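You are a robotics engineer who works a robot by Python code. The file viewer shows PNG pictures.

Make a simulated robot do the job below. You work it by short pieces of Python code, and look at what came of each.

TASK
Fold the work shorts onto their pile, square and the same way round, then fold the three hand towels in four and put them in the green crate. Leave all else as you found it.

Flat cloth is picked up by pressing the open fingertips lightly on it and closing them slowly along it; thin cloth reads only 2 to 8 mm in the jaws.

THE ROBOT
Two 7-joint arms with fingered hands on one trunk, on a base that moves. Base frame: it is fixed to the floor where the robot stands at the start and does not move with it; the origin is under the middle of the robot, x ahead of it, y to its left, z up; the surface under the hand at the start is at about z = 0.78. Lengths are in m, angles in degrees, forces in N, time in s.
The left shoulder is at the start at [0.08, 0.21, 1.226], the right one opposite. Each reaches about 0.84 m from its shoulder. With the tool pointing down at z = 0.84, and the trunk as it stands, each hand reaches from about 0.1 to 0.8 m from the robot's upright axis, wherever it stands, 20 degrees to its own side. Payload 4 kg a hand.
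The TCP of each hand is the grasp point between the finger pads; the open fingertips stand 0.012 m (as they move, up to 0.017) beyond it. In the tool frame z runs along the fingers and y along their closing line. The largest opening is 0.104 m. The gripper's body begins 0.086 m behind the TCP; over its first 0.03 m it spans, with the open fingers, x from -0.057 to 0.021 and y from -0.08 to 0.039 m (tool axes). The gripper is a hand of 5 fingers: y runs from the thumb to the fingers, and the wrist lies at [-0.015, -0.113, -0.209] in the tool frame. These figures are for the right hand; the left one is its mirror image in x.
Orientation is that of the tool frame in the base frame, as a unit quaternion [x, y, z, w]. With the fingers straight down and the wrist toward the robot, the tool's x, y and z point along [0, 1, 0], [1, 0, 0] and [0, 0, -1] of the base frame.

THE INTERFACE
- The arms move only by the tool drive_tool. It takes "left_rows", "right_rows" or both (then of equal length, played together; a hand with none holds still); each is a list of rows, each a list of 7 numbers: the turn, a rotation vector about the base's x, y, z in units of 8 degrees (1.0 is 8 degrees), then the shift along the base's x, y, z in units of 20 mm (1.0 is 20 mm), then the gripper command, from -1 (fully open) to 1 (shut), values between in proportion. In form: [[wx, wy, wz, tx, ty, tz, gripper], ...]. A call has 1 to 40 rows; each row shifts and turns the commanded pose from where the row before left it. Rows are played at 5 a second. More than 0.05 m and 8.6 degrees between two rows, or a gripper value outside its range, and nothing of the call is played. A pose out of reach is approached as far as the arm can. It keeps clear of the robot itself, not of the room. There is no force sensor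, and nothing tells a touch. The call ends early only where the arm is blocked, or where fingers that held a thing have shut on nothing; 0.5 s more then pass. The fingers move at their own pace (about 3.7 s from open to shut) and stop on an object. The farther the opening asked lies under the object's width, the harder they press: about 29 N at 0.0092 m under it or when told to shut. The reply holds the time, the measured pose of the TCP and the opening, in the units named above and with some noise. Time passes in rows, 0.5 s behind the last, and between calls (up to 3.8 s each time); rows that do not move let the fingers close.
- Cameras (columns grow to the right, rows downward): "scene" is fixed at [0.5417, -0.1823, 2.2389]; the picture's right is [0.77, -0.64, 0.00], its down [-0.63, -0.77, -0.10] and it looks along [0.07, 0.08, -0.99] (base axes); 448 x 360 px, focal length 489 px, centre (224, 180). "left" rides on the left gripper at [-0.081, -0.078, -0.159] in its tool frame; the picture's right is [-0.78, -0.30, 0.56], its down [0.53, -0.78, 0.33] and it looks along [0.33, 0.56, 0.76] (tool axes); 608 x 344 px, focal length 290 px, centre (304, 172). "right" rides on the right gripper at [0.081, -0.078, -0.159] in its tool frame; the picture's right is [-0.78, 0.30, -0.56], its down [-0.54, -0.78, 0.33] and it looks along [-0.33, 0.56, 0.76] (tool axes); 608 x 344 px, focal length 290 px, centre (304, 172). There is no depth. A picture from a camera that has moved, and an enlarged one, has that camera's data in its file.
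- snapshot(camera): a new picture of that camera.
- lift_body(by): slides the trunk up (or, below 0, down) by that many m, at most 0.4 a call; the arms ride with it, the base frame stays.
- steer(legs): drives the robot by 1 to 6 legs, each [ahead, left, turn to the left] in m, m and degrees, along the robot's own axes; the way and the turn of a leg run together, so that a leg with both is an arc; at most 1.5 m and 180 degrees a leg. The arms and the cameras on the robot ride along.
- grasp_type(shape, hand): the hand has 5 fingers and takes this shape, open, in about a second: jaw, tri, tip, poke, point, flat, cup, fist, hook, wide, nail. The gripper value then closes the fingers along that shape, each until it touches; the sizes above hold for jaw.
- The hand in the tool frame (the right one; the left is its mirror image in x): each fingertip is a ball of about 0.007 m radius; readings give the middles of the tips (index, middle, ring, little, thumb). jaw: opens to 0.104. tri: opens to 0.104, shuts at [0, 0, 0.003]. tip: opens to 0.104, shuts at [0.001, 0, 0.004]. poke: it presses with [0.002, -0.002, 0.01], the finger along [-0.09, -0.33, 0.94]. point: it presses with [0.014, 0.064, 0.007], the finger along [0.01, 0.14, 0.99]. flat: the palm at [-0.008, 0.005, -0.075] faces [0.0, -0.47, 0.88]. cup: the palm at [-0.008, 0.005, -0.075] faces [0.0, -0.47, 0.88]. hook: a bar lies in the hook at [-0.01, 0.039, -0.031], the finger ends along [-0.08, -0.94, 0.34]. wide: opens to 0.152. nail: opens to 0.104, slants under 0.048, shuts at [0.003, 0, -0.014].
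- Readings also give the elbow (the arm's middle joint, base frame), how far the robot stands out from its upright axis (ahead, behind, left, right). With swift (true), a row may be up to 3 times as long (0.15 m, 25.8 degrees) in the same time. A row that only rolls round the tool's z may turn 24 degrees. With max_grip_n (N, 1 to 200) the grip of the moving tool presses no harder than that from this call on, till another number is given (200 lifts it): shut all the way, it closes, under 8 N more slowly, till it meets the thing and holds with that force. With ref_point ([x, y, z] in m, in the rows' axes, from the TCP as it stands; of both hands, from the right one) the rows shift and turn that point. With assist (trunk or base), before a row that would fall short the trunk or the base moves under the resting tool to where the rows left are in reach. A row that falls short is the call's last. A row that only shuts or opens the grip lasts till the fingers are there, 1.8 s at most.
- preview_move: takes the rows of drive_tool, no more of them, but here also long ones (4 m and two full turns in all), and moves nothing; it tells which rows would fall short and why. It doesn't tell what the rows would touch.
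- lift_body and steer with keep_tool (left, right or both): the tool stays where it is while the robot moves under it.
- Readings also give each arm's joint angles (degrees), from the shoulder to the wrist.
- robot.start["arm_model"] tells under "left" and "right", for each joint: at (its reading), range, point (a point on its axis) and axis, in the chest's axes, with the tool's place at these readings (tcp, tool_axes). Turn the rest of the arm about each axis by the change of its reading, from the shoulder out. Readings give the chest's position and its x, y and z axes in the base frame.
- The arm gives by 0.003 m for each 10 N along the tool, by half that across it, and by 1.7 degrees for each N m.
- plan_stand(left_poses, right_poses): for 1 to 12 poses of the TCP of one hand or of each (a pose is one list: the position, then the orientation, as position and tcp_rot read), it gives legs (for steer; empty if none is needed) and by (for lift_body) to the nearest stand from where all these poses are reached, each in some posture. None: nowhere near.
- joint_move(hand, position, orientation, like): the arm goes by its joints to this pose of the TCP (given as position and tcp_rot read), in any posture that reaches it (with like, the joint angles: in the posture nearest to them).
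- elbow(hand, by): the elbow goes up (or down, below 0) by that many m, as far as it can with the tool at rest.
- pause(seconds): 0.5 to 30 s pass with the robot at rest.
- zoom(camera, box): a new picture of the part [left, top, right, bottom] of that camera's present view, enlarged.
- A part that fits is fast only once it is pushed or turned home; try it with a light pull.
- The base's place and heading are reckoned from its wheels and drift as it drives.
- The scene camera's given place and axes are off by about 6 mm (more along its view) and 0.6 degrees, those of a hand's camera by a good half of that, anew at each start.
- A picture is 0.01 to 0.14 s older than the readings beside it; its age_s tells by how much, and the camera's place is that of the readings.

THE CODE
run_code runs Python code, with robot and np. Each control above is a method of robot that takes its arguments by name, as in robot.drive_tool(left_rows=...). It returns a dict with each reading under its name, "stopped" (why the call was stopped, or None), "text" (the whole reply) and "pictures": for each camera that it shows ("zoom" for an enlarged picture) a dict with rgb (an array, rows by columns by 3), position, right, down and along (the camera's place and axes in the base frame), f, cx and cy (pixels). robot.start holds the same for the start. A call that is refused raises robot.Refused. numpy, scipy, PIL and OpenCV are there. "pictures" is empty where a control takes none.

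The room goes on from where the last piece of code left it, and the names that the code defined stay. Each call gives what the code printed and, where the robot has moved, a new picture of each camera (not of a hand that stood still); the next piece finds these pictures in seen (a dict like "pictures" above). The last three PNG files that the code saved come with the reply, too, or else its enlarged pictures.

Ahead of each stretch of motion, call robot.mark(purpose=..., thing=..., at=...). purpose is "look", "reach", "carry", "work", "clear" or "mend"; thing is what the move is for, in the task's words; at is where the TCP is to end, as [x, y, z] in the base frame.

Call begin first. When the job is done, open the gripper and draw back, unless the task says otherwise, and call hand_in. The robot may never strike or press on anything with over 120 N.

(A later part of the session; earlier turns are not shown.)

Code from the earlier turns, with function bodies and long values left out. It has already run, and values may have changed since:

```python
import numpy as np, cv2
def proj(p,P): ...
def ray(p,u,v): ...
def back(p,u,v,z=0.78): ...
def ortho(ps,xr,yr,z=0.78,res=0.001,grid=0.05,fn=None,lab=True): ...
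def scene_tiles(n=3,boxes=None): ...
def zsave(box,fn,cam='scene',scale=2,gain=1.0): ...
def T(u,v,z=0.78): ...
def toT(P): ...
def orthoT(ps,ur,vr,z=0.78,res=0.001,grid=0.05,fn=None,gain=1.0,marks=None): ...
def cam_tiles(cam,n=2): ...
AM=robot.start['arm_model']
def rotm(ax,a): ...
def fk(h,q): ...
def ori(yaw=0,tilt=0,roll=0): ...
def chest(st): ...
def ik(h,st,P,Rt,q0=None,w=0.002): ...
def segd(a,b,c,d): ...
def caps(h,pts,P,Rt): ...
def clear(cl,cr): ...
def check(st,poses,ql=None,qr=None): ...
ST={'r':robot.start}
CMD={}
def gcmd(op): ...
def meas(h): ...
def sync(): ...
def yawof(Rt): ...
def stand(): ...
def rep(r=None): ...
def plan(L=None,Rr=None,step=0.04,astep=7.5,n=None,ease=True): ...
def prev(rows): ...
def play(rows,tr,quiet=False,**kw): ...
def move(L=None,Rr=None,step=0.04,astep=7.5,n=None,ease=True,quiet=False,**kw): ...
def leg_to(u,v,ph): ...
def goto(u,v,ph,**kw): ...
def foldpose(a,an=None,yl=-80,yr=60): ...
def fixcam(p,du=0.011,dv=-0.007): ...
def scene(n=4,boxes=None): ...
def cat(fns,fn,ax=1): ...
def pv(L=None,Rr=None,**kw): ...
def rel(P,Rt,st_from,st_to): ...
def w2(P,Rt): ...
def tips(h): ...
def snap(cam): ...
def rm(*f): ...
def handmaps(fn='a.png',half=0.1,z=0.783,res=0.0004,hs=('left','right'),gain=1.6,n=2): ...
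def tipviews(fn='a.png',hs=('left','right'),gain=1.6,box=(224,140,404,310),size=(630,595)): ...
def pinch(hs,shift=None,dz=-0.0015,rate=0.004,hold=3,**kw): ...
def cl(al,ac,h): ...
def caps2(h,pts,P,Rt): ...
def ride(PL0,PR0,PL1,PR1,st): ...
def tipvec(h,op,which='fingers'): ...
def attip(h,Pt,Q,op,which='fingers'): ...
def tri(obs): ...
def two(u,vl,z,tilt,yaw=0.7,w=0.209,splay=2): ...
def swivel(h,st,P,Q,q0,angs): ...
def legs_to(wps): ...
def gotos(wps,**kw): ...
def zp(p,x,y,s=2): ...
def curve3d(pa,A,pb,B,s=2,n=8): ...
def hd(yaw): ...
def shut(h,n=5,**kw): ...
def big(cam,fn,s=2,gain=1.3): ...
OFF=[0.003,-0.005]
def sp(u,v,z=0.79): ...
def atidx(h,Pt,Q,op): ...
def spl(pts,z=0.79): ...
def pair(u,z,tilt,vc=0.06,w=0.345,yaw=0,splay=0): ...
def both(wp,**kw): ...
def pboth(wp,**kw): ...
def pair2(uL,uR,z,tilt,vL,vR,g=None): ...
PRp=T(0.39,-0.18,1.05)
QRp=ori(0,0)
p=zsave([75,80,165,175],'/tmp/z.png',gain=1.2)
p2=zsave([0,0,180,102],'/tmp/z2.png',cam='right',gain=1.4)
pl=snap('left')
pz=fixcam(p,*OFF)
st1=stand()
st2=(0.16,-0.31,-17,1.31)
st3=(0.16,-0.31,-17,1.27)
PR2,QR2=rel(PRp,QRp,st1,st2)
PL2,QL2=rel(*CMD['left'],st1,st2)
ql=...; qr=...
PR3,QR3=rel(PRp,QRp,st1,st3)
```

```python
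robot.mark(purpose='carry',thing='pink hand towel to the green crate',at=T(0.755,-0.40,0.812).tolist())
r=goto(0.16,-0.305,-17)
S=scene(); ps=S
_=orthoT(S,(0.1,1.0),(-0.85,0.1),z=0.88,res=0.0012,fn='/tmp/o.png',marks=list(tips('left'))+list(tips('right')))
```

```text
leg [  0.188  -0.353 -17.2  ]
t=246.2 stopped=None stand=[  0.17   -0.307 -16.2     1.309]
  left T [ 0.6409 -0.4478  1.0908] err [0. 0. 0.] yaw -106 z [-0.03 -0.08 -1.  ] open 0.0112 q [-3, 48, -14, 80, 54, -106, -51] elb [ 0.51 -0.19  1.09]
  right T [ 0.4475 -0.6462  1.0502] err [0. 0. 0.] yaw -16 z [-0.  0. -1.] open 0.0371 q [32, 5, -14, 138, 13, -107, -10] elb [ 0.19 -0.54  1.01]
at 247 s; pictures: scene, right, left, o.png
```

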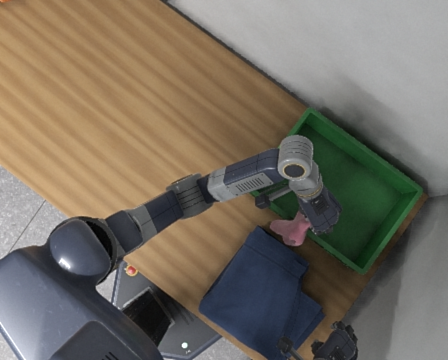

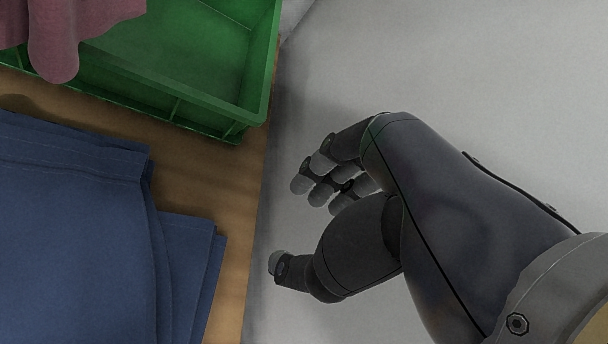

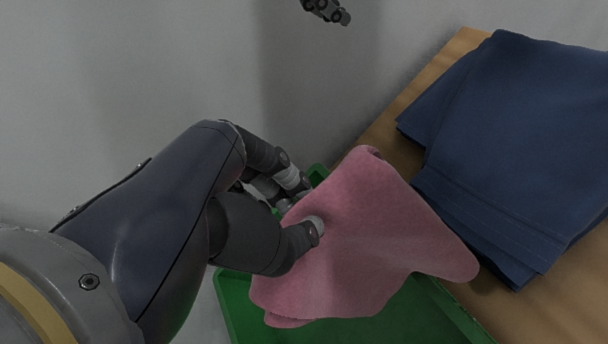

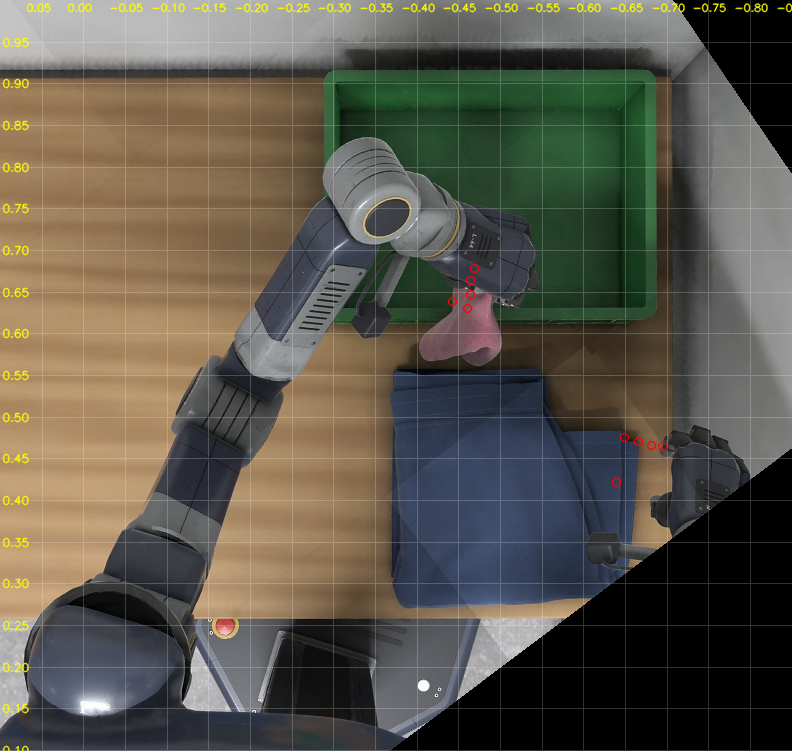

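```python
pr=cam_tiles('right',2); pl=cam_tiles('left',2)
a=orthoT(pr,(0.5,1.0),(-0.8,-0.25),z=0.88,res=0.001,fn='/tmp/a.png',gain=1.6)
b=orthoT(pl,(0.5,1.0),(-0.8,-0.25),z=0.88,res=0.001,fn='/tmp/b.png',gain=1.9)
c=orthoT(S,(0.5,1.0),(-0.8,-0.25),z=0.88,res=0.001,fn='/tmp/c.png',gain=1.2)
cat(['/tmp/a.png','/tmp/b.png','/tmp/c.png'],'/tmp/o.png'); rm('/tmp/a.png','/tmp/b.png','/tmp/c.png')
```

```text
at 251 s; pictures: o.png
```

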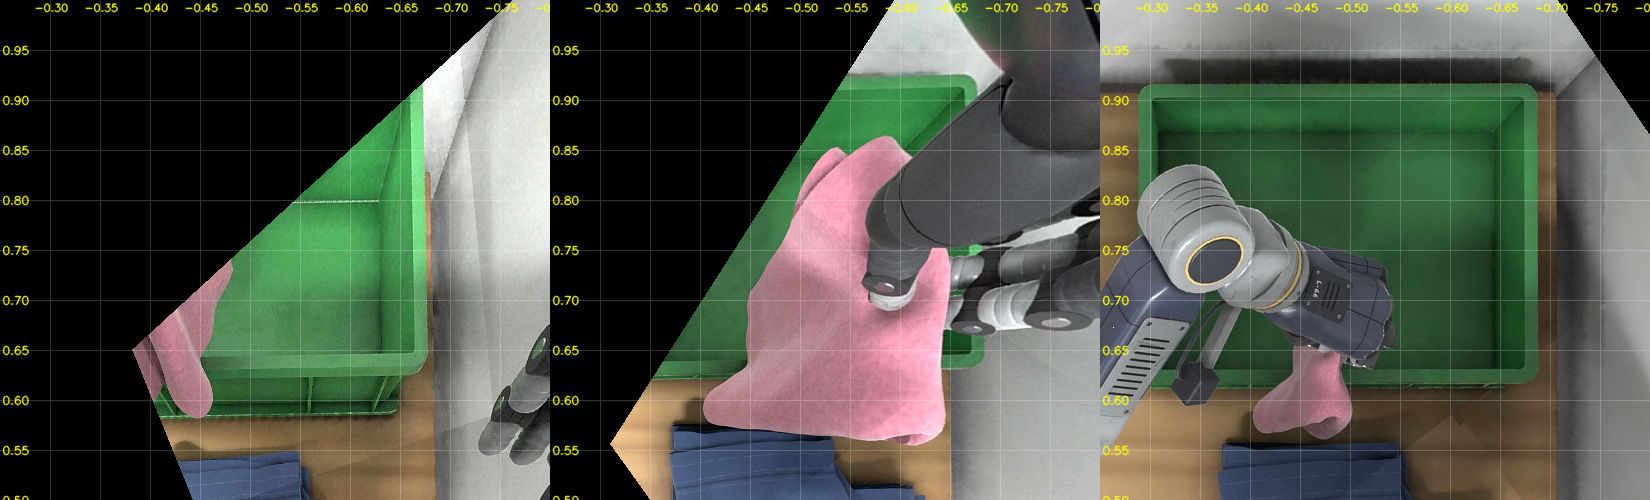

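```python
OFF=[OFF[0]+0.011,OFF[1]+0.009]
uc=0.762
A=[(T(0.72,-0.53,1.092),ori(-97,14),None),(T(uc,-0.608,1.055),ori(-90,23),None),(T(uc,-0.612,0.995),ori(-90,24),None)]
B=[(T(uc,v,z),ori(-90,t),None) for v,z,t in [(-0.595,0.975,24),(-0.55,0.955,22),(-0.495,0.91,19),(-0.435,0.855,14),(-0.39,0.812,7)]]
r=pv(A+B,None,step=0.03)
print(r['text'])
```

```text
21 rows: every row is in reach
every row is in reach
left fingertips at the last pose, as now bent (base frame): [[0.828, -0.22, 0.81], [0.845, -0.215, 0.81], [0.859, -0.206, 0.812], [0.874, -0.203, 0.825], [0.827, -0.199, 0.81]]
at 252 s; pictures: scene
```

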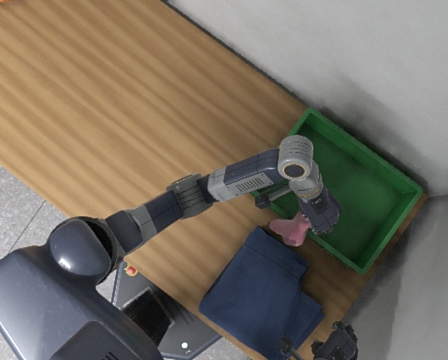

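```python
robot.mark(purpose='carry',thing='pink hand towel into the green crate',at=T(uc,-0.39,0.812).tolist())
r=move(A,None,step=0.028)
S=scene(); ps=S
_=orthoT(S,(0.55,1.0),(-0.8,-0.25),z=0.80,res=0.0007,fn='/tmp/o.png',gain=1.3)
p=big('right','/tmp/z.png',gain=1.4)
```

```text
t=255.1 stopped=None stand=[  0.17   -0.307 -16.2     1.309]
  left T [ 0.7627 -0.6111  0.9952] err [0.7 0.9 0.2] yaw -90 z [ 0.   -0.4  -0.92] open 0.0112 q [-16, 61, -2, 24, 61, -59, -78] elb [ 0.52 -0.26  1.15]
  right T [ 0.4474 -0.646   1.0502] err [-0.1  0.1  0. ] yaw -16 z [-0.  0. -1.] open 0.0371 q [33, 5, -14, 138, 13, -107, -10] elb [ 0.19 -0.54  1.01]
at 256 s; pictures: scene, left, o.png, z.png
```

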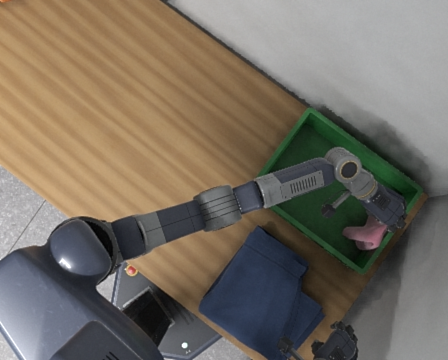

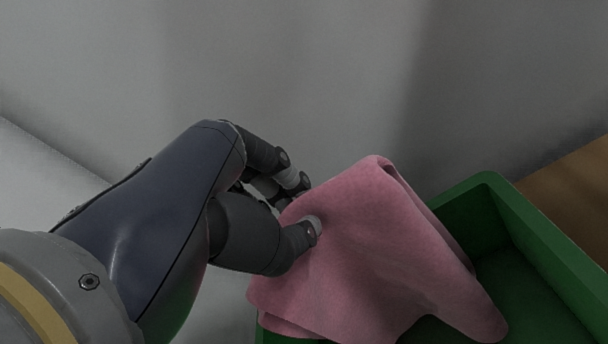

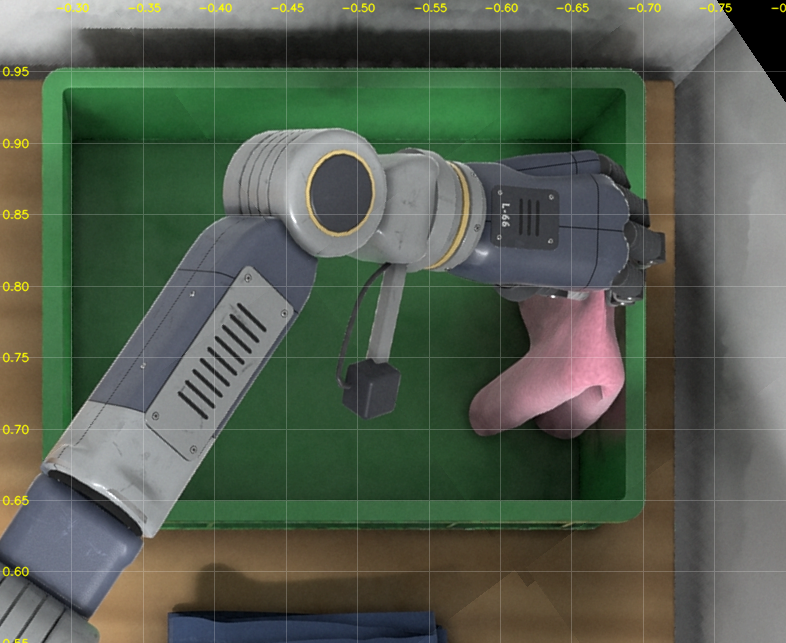

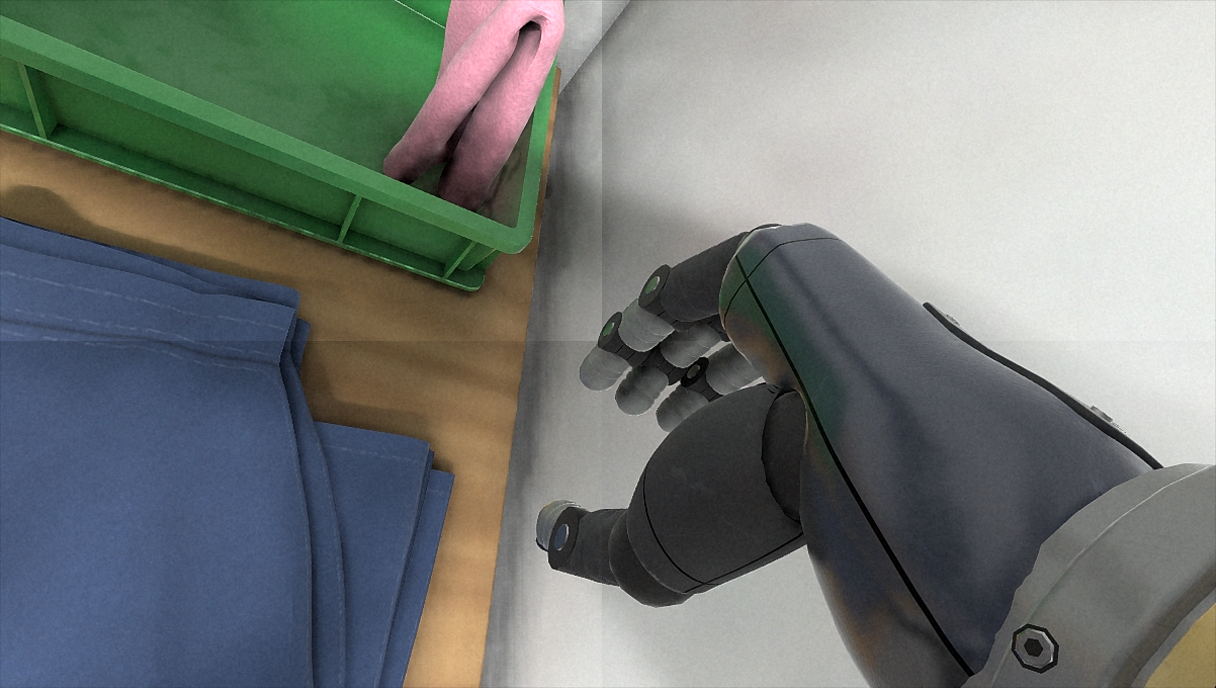

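```python
B1=[(T(uc,v,z),ori(-90,t),None) for v,z,t in [(-0.60,0.974,24),(-0.55,0.955,22),(-0.48,0.905,19)]]
r=move(B1,None,step=0.022)
S=scene(); ps=S
_=orthoT(S,(0.55,1.0),(-0.8,-0.25),z=0.80,res=0.0007,fn='/tmp/o.png',gain=1.3)
p=big('left','/tmp/z.png',gain=1.8)
```

```text
t=259.4 stopped=None stand=[  0.17   -0.307 -16.2     1.309]
  left T [ 0.7621 -0.4791  0.905 ] err [0.1 0.9 0. ] yaw -90 z [-0.   -0.33 -0.94] open 0.0112 q [-4, 46, -2, 36, 58, -68, -84] elb [ 0.5  -0.19  1.09]
  right T [ 0.4475 -0.6457  1.0503] err [0.  0.5 0.1] yaw -16 z [-0.  0. -1.] open 0.0371 q [32, 5, -14, 138, 13, -107, -10] elb [ 0.19 -0.54  1.01]
at 259 s; pictures: scene, left, o.png, z.png
```

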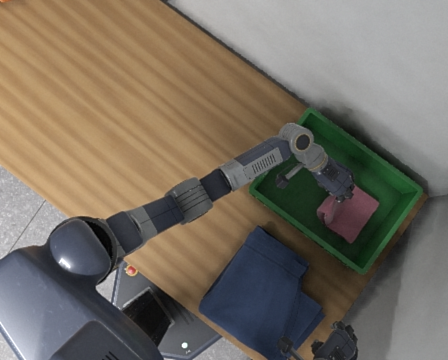

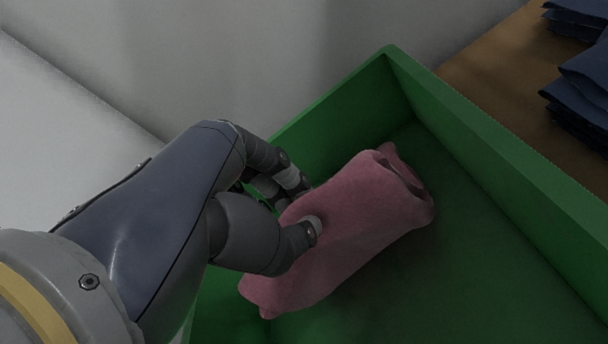

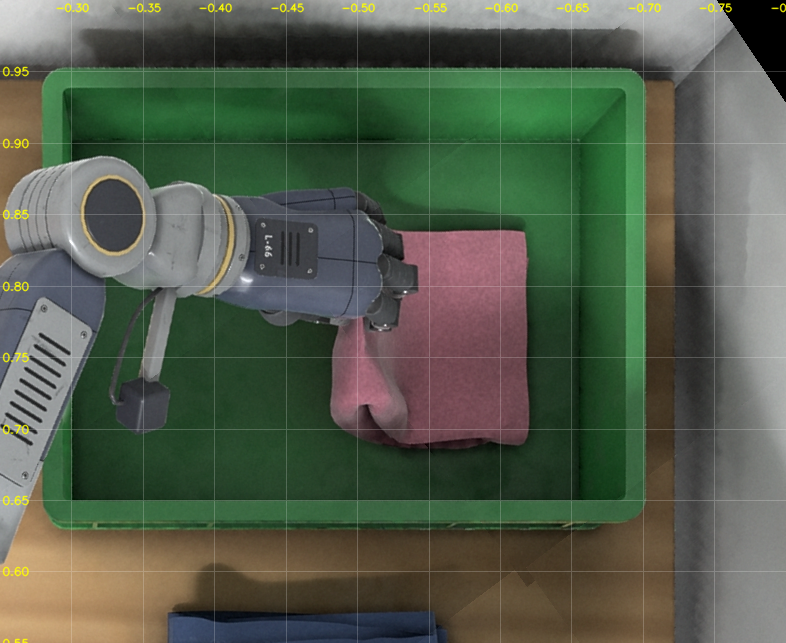

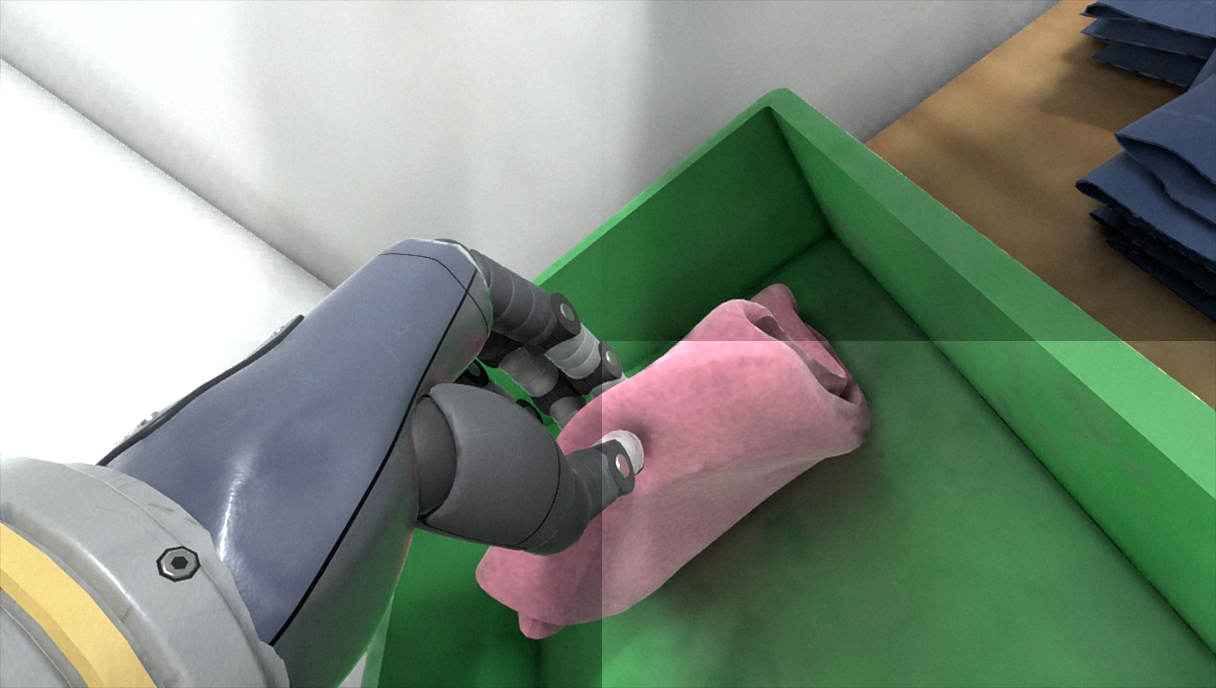

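```python
B2=[(T(uc,v,z),ori(-90,t),None) for v,z,t in [(-0.43,0.855,14),(-0.402,0.815,8)]]
r=move(B2,None,step=0.02)
print(np.round(tips('left'),4))
S=scene(); ps=S
_=orthoT(S,(0.55,1.0),(-0.8,-0.25),z=0.80,res=0.0007,fn='/tmp/o.png',gain=1.3)
p=big('left','/tmp/z.png',gain=1.8)
```

```text
t=261.3 stopped=None stand=[  0.17   -0.307 -16.2     1.31 ]
  left T [ 0.762  -0.4005  0.8159] err [-0.   1.5  0.9] yaw -90 z [ 0.   -0.14 -0.99] open 0.0112 q [2, 44, -5, 28, 52, -66, -91] elb [ 0.5  -0.17  1.08]
  right T [ 0.4473 -0.6456  1.0504] err [-0.2  0.6  0.2] yaw -16 z [ 0.  0. -1.] open 0.0371 q [32, 5, -14, 138, 13, -107, -10] elb [ 0.19 -0.54  1.01]
[[ 0.7554 -0.4161  0.8134]
 [ 0.7732 -0.4148  0.8148]
 [ 0.7884 -0.4098  0.8161]
 [ 0.8044 -0.4101  0.8293]
 [ 0.7615 -0.3965  0.8141]]
at 261 s; pictures: scene, left, o.png, z.png
```

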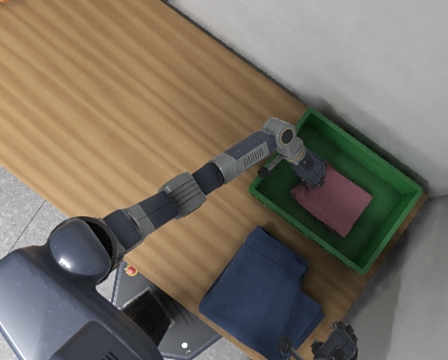

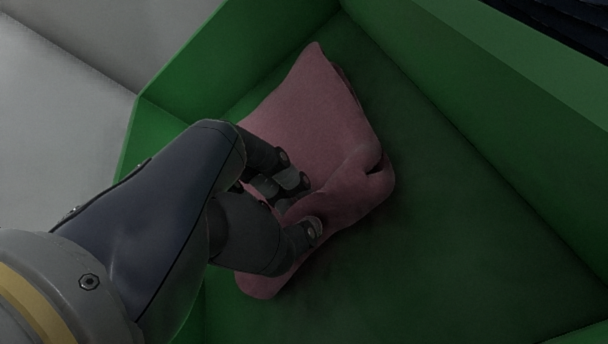

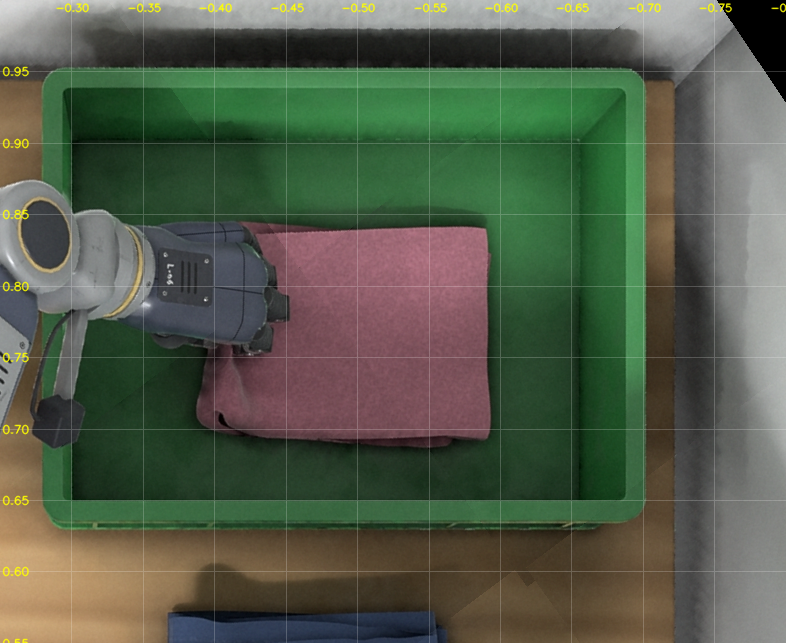

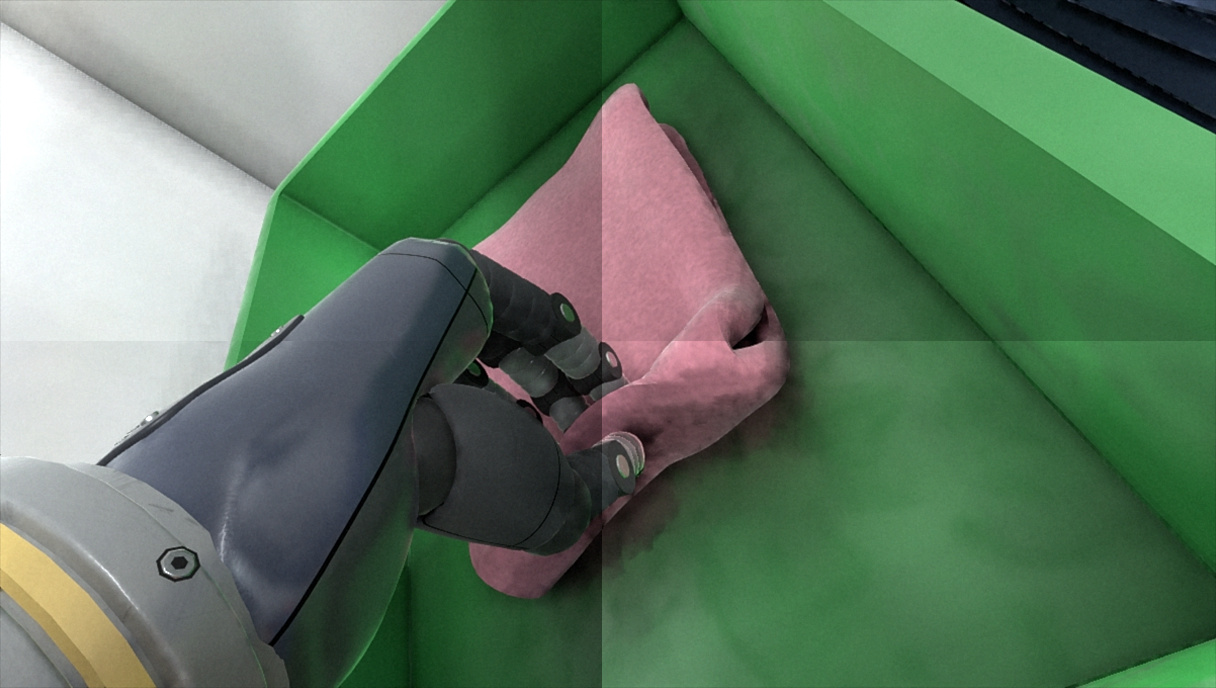

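```python
robot.mark(purpose='clear',thing='pink hand towel',at=T(0.66,-0.36,1.0).tolist())
r=move([(T(uc,-0.399,0.816),ori(-90,8),gcmd(0.02)),(T(uc,-0.395,0.822),ori(-90,8),gcmd(0.034))],None,n=4,ease=False,max_grip_n=200)
r=move([(T(uc,-0.395,0.87),ori(-90,8),gcmd(0.04)),(T(0.745,-0.385,0.94),ori(-80,8),None),(T(0.66,-0.34,1.0),ori(-45,10),None)],None,step=[0.025,0.04,0.04])
S=scene(); ps=S
_=orthoT(S,(0.55,1.0),(-0.8,-0.25),z=0.80,res=0.0007,fn='/tmp/o.png',gain=1.3)
p=big('left','/tmp/z.png',gain=1.8)
```

```text
t=262.6 stopped=None stand=[  0.17   -0.307 -16.2     1.309]
  left T [ 0.7622 -0.3931  0.8223] err [0.2 1.9 0.3] yaw -90 z [ 0.   -0.13 -0.99] open 0.0343 q [2, 44, -6, 31, 51, -67, -90] elb [ 0.49 -0.17  1.08]
  right T [ 0.4473 -0.6455  1.0504] err [-0.2  0.7  0.2] yaw -16 z [ 0.  0. -1.] open 0.0371 q [32, 5, -14, 138, 13, -107, -10] elb [ 0.19 -0.54  1.01]
t=265.3 stopped=None stand=[  0.17   -0.307 -16.2     1.31 ]
  left T [ 0.6598 -0.3381  1.0005] err [-0.2  1.9  0.5] yaw -45 z [ 0.12 -0.12 -0.99] open 0.0401 q [2, 10, -8, 112, 19, -78, -20] elb [ 0.34 -0.13  1.01]
  right T [ 0.4476 -0.6456  1.0503] err [0.1 0.6 0.1] yaw -16 z [-0.  0. -1.] open 0.0371 q [32, 5, -14, 138, 12, -106, -10] elb [ 0.19 -0.54  1.01]
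at 265 s; pictures: scene, left, o.png, z.png
```

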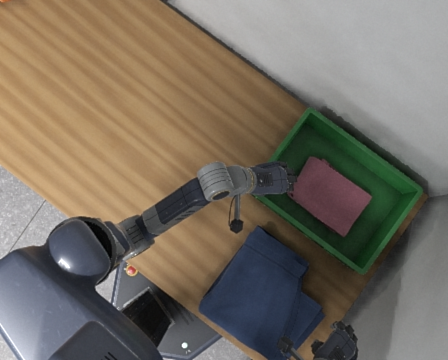

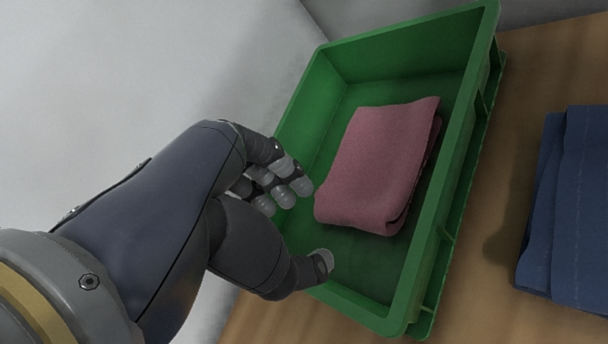

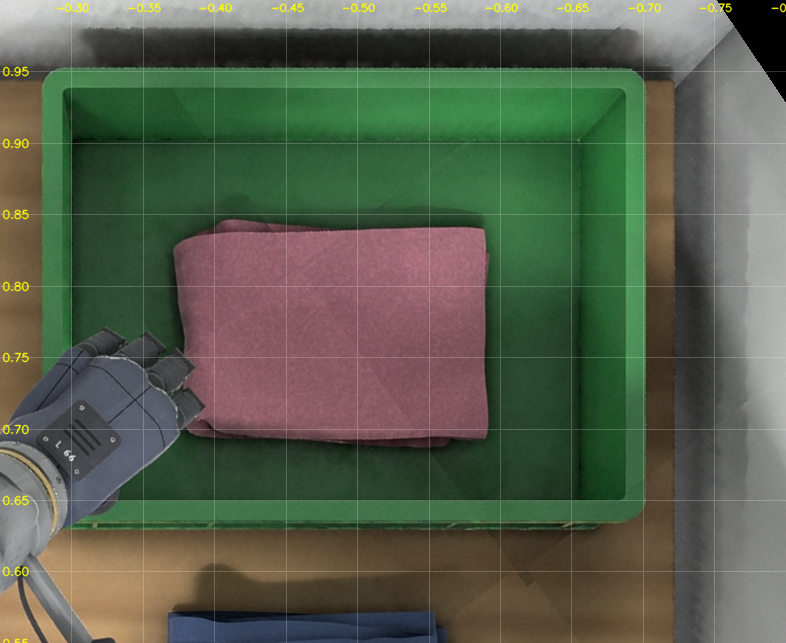

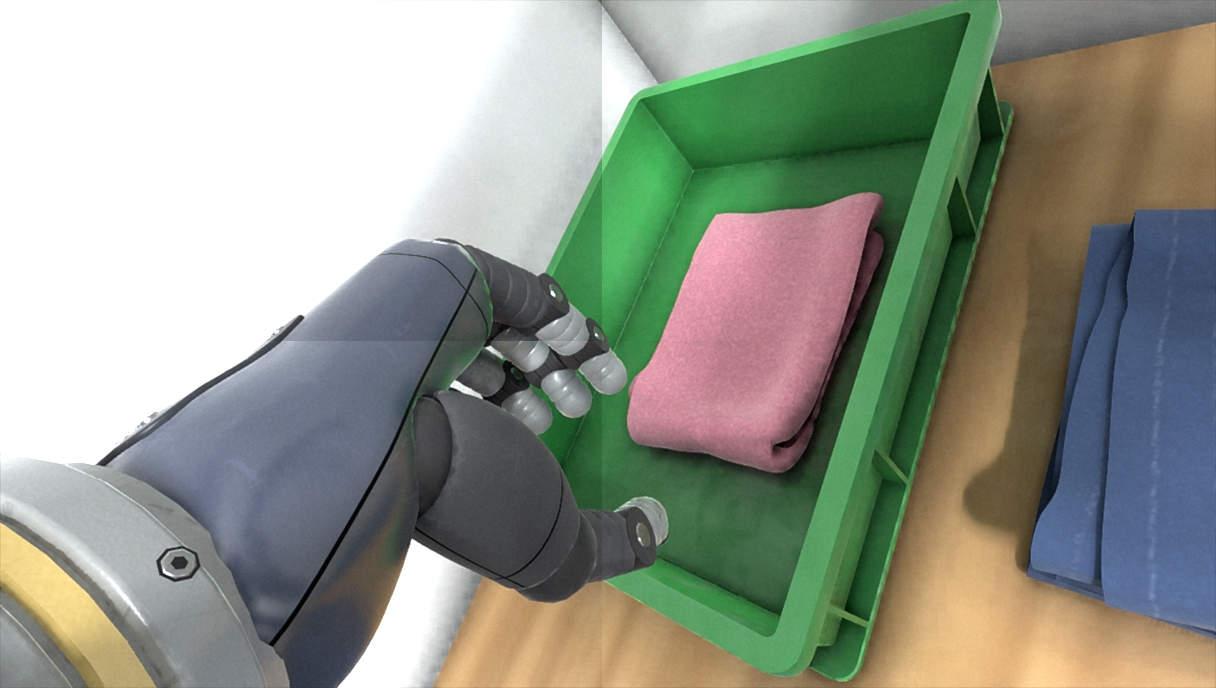

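```python
robot.mark(purpose='reach',thing='white hand towel',at=T(0.45,0.62,1.0).tolist())
r=goto(0.02,0.42,0)
p=big('left','/tmp/z.png',gain=1.2)
```

```text
leg [-0.251  0.701 16.2  ]
t=269.9 stopped=None stand=[0.033 0.432 0.1   1.31 ]
  left T [0.5099 0.5412 1.0009] err [0. 0. 0.] yaw -29 z [ 0.15 -0.08 -0.99] open 0.0401 q [2, 10, -8, 112, 19, -78, -20] elb [0.14 0.65 1.01]
  right T [0.3908 0.1869 1.0507] err [0. 0. 0.] yaw 0 z [ 0.  0. -1.] open 0.0371 q [32, 5, -14, 138, 12, -106, -10] elb [0.12 0.22 1.01]
at 270 s; pictures: scene, right, left, z.png
```

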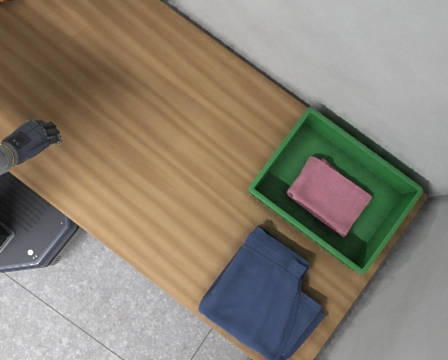

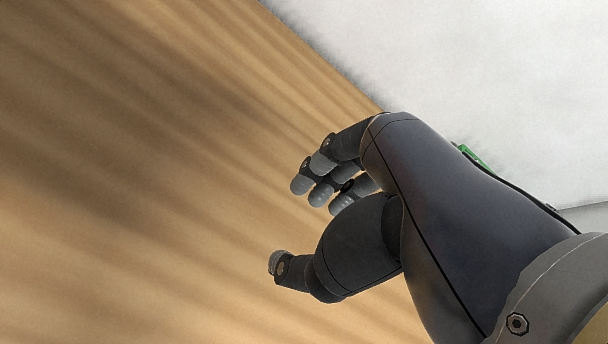

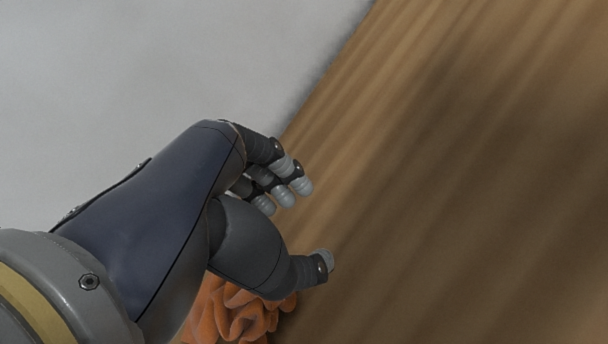

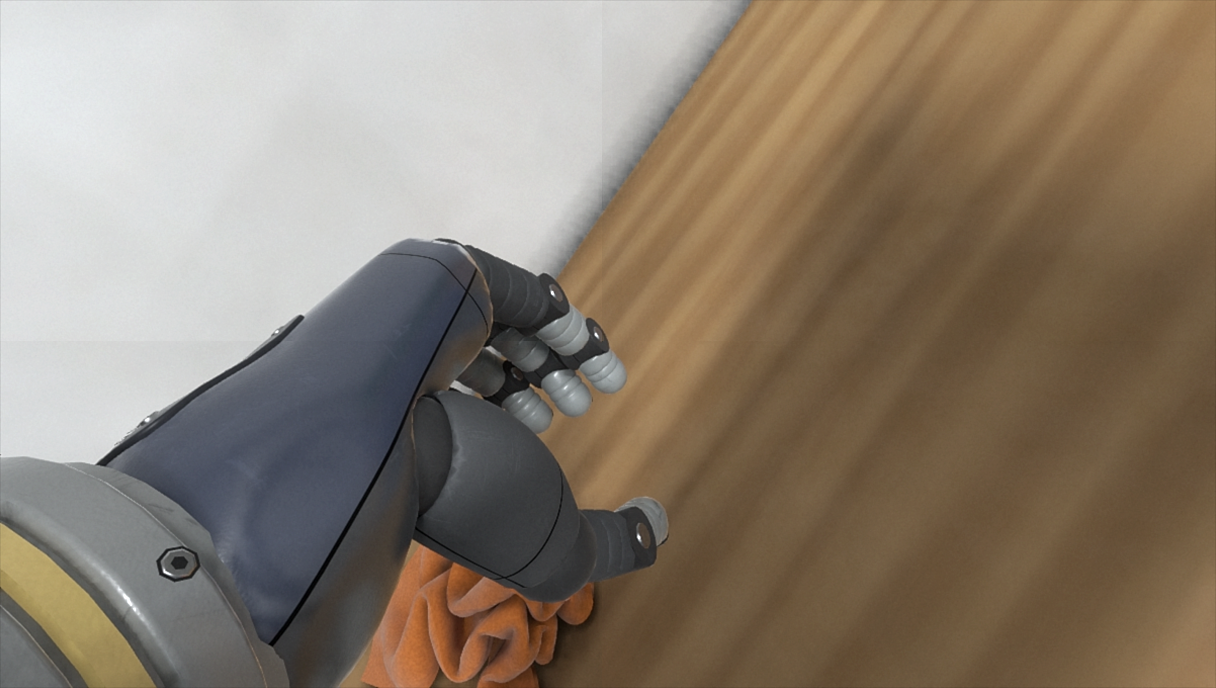

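```python
def campose(h,P,Q):
    if h=='left': c=np.array([-0.081,-0.078,-0.159]); rt=np.array([-0.78,-0.30,0.56]); dn=np.array([0.53,-0.78,0.33]); al=np.array([0.33,0.56,0.76])
    else: c=np.array([0.081,-0.078,-0.159]); rt=np.array([-0.78,0.30,-0.56]); dn=np.array([-0.54,-0.78,0.33]); al=np.array([-0.33,0.56,0.76])
    return dict(position=P+Q@c,right=Q@rt,down=Q@dn,along=Q@al,f=290,cx=304,cy=172)
def px(h,P,Q,pts):
    p=campose(h,P,Q); return np.round(proj(p,np.array(pts))[0]).astype(int).tolist()
W=[T(0.33,0.60,0.79),T(0.33,0.88,0.79),T(0.52,0.88,0.79),T(0.52,0.60,0.79)]
O=[T(0.63,0.62,0.79),T(0.63,0.80,0.79),T(0.88,0.80,0.79),T(0.88,0.62,0.79)]
for (u,v,z,y,t,ro) in [(0.42,0.78,1.0,40,-15,0),(0.40,0.76,1.0,60,-15,0),(0.38,0.80,1.0,30,-25,0),(0.40,0.72,1.0,70,-20,0),(0.42,0.74,1.02,60,-25,10)]:
    P=T(u,v,z);Q=ori(y,t,ro)
    print((u,v,z,y,t,ro),'cam',np.round(toT(campose('left',P,Q)['position']),2),'W',px('left',P,Q,W),'O',px('left',P,Q,O))
    q,e,a,pts=ik('left',stand(),P,Q,np.array([2,10,-8,112,19,-78,-20.])); print('   ',np.round(q),round(e,3),round(a),np.round(toT(pts[3]),2))
```

```text
(0.42, 0.78, 1.0, 40, -15, 0) cam [0.45 0.7  1.17] W [[550, 346], [302, 265], [324, 136], [573, 157]] O [[561, 54], [390, 62], [417, -109], [588, -161]]
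    [  17.   17.    8.  114.   -8. -110.   11.] 0.0 0 [0.18 0.66 1.02]
(0.4, 0.76, 1.0, 60, -15, 0) cam [0.45 0.69 1.17] W [[482, 354], [288, 215], [348, 101], [583, 200]] O [[622, 92], [441, 45], [551, -153], [787, -165]]
    [  11.   14.    6.  118.  -18. -115.   32.] 0.0 0 [0.16 0.65 1.01]
(0.38, 0.8, 1.0, 30, -25, 0) cam [0.42 0.73 1.18] W [[557, 238], [311, 228], [305, 96], [549, 61]] O [[521, -37], [357, 5], [347, -184], [510, -267]]
    [ -11.   32.   55.  111.  -25. -115.  -27.] 0.0 0 [0.25 0.6  1.05]
(0.4, 0.72, 1.0, 70, -20, 0) cam [0.47 0.67 1.18] W [[416, 314], [264, 172], [336, 67], [532, 193]] O [[593, 97], [438, 22], [597, -192], [832, -158]]
    [ -35.   24.   54.  117.  -36. -115.   31.] 0.0 0 [0.19 0.56 1.03]
(0.42, 0.74, 1.02, 60, -25, 10) cam [0.51 0.68 1.18] W [[464, 294], [290, 183], [335, 68], [563, 158]] O [[614, 44], [428, -1], [565, -297], [885, -346]]
    [ -27.   40.   53.  104.  -53. -115.    9.] 0.0 0 [0.27 0.54 1.07]
at 270 s; pictures: none, as the robot has not moved
```

```python
P=T(0.40,0.78,0.99);Q=ori(42,-10)
print(px('left',P,Q,W),px('left',P,Q,O))
robot.mark(purpose='reach',thing='white hand towel',at=P.tolist())
r=move([(T(0.46,0.67,1.0),ori(8,0),None),(P,Q,None)],None)
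pA=big('left','/tmp/z.png',gain=1.2); psA=cam_tiles('left',3)
_=orthoT(psA,(0.25,0.95),(0.5,0.95),z=0.80,res=0.0007,fn='/tmp/o.png',gain=1.3)
```

```text
[[570, 361], [305, 261], [335, 131], [599, 156]] [[587, 50], [406, 58], [441, -105], [619, -161]]
t=272.6 stopped=None stand=[0.033 0.432 0.1   1.31 ]
  left T [0.4001 0.7799 0.9898] err [ 0.1 -0.1 -0.2] yaw 42 z [-0.13 -0.12 -0.98] open 0.0401 q [16, 8, 7, 121, -10, -103, 14] elb [0.13 0.65 1.01]
  right T [0.3914 0.1868 1.0504] err [ 0.6 -0.1 -0.3] yaw 0 z [-0.  0. -1.] open 0.0371 q [32, 5, -14, 138, 12, -106, -10] elb [0.12 0.22 1.01]
at 273 s; pictures: scene, left, z.png, o.png
```

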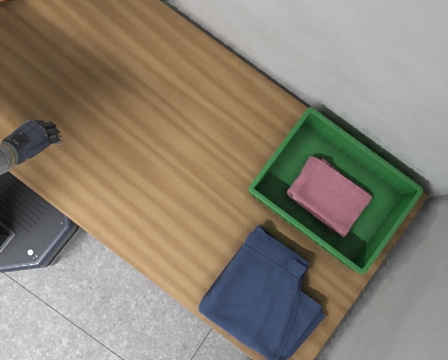

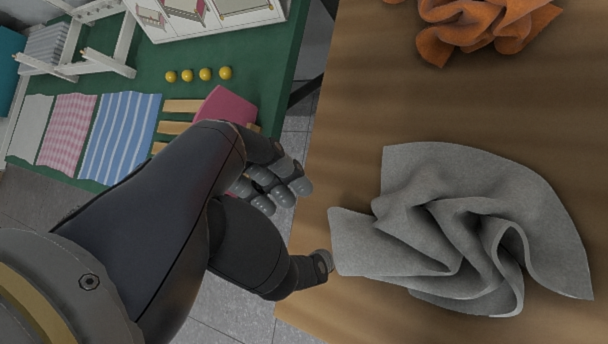

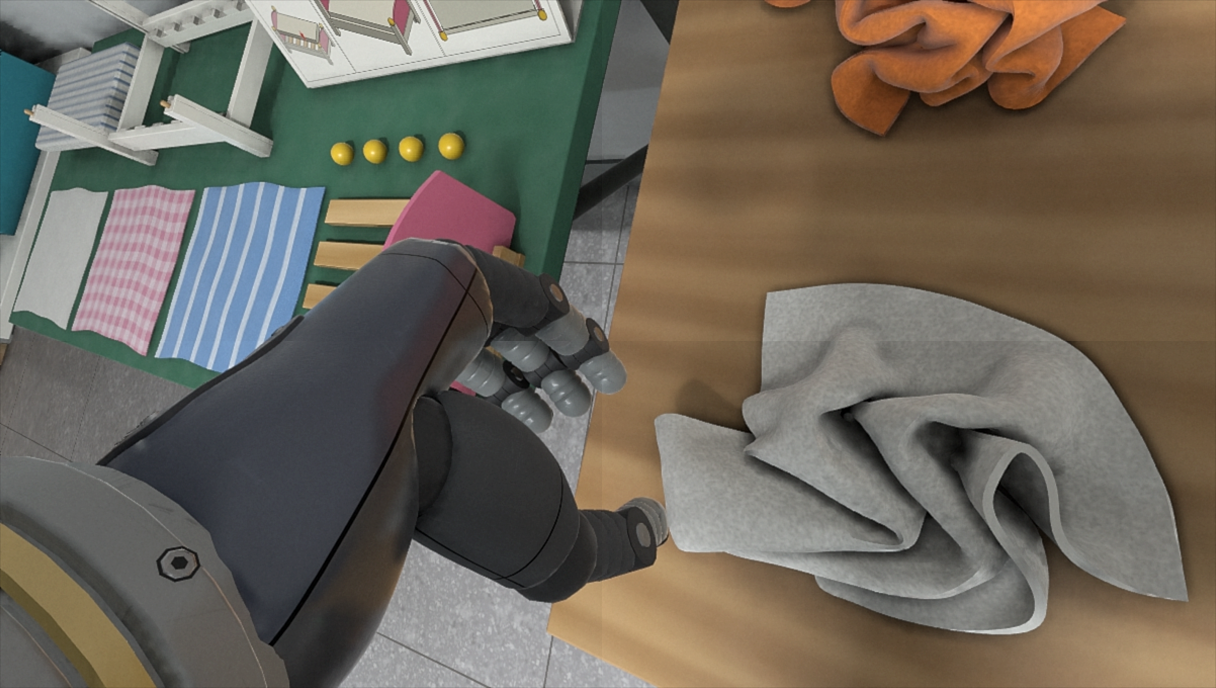

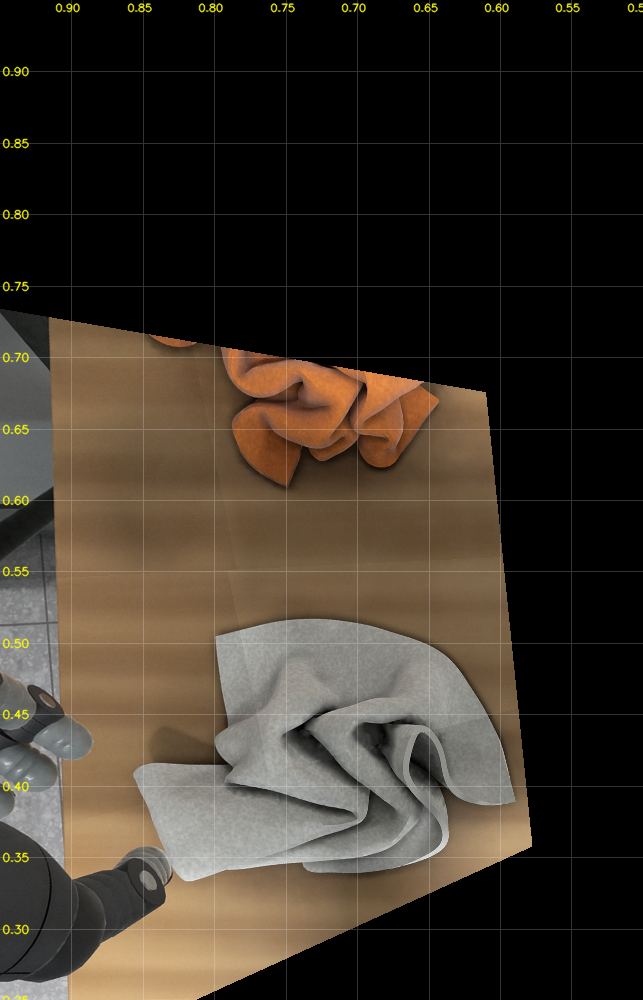

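```python
z1=zsave([315,170,475,300],'/tmp/z.png',cam='left',gain=1.35)
z2=zsave([400,180,604,330],'/tmp/z2.png',cam='left',gain=1.35)
```

```text
at 273 s; pictures: z.png, z2.png
```

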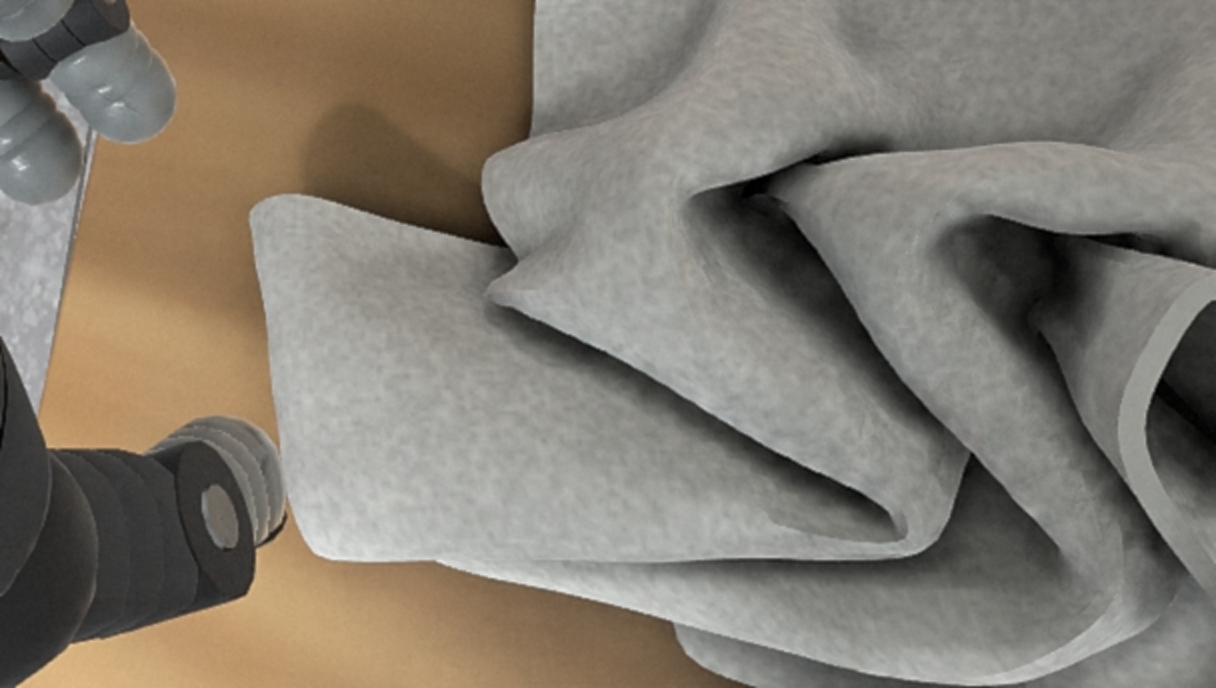

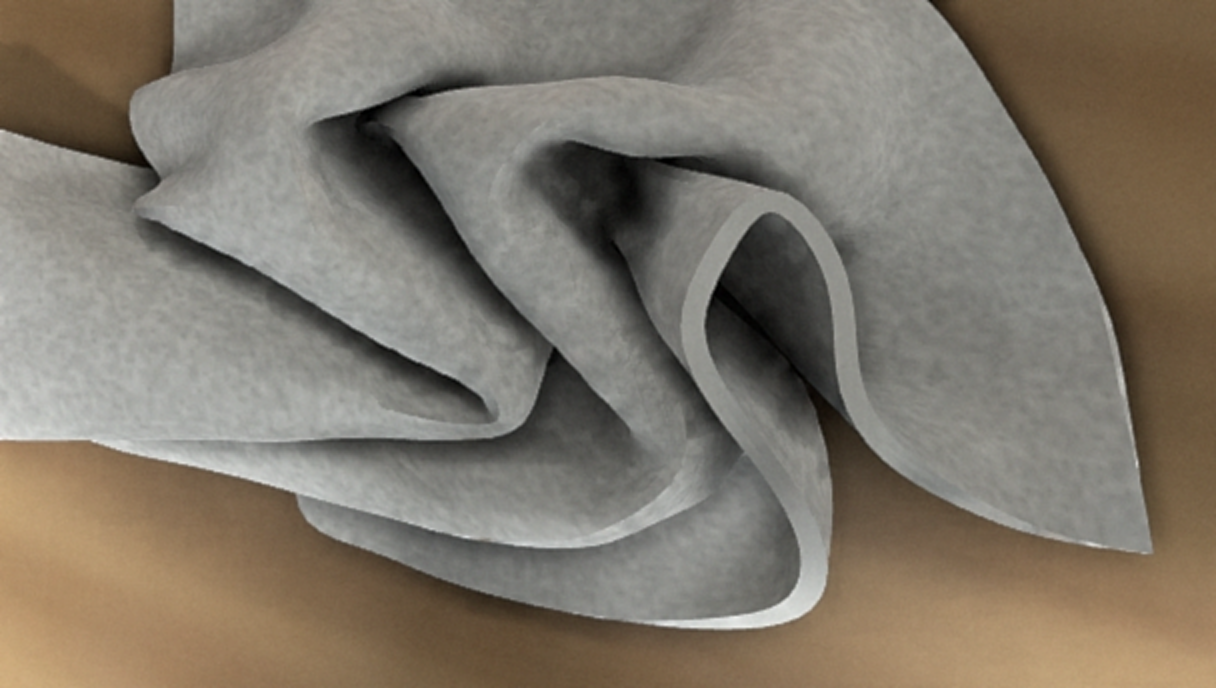

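```python
_=orthoT(psA,(0.3,0.56),(0.55,0.88),z=0.7835,res=0.0003,grid=0.02,fn='/tmp/o.png',gain=1.3)
st=stand()
for s in [st,(0.0,0.55,0,1.31),(0.0,0.65,0,1.31),(0.0,0.7,-15,1.31),(0.0,0.60,0,1.40)]:
    for y in (-80,):
        q,e,a,pts=ik('right',s,T(0.40,0.60,0.795),ori(y,1),np.array([10,20,20,80,0,-80,-100.])); print(np.round(s,2),y,np.round(q),round(e,3),round(a),np.round(toT(pts[3]),2))
print(AM['right']['range'])
```

```text
[0.03 0.43 0.1  1.31] -80 [-62.  60.   0.   2. -22. -88. 148.] 0.014 5 [0.23 0.44 1.14]
[0.   0.55 0.   1.31] -80 [-57.  40.  12.  34. -37. -99. 132.] 0.0 0 [0.17 0.49 1.07]
[0.   0.65 0.   1.31] -80 [ -51.   23.   12.   59.  -37. -101.  120.] 0.0 0 [0.14 0.52 1.03]
[  0.     0.7  -15.     1.31] -80 [-54.  27.   9.  53. -39. -95. 114.] 0.0 0 [0.11 0.55 1.03]
[0.  0.6 0.  1.4] -80 [-50.  39.   5.  17. -34. -82. 139.] 0.0 0 [0.19 0.52 1.15]
[[-107.0, 107.0], [-66.0, 124.0], [-147.0, 147.0], [2.0, 147.0], [-164.0, 164.0], [-115.0, 115.0], [-172.0, 172.0]]
at 273 s; pictures: o.png
```

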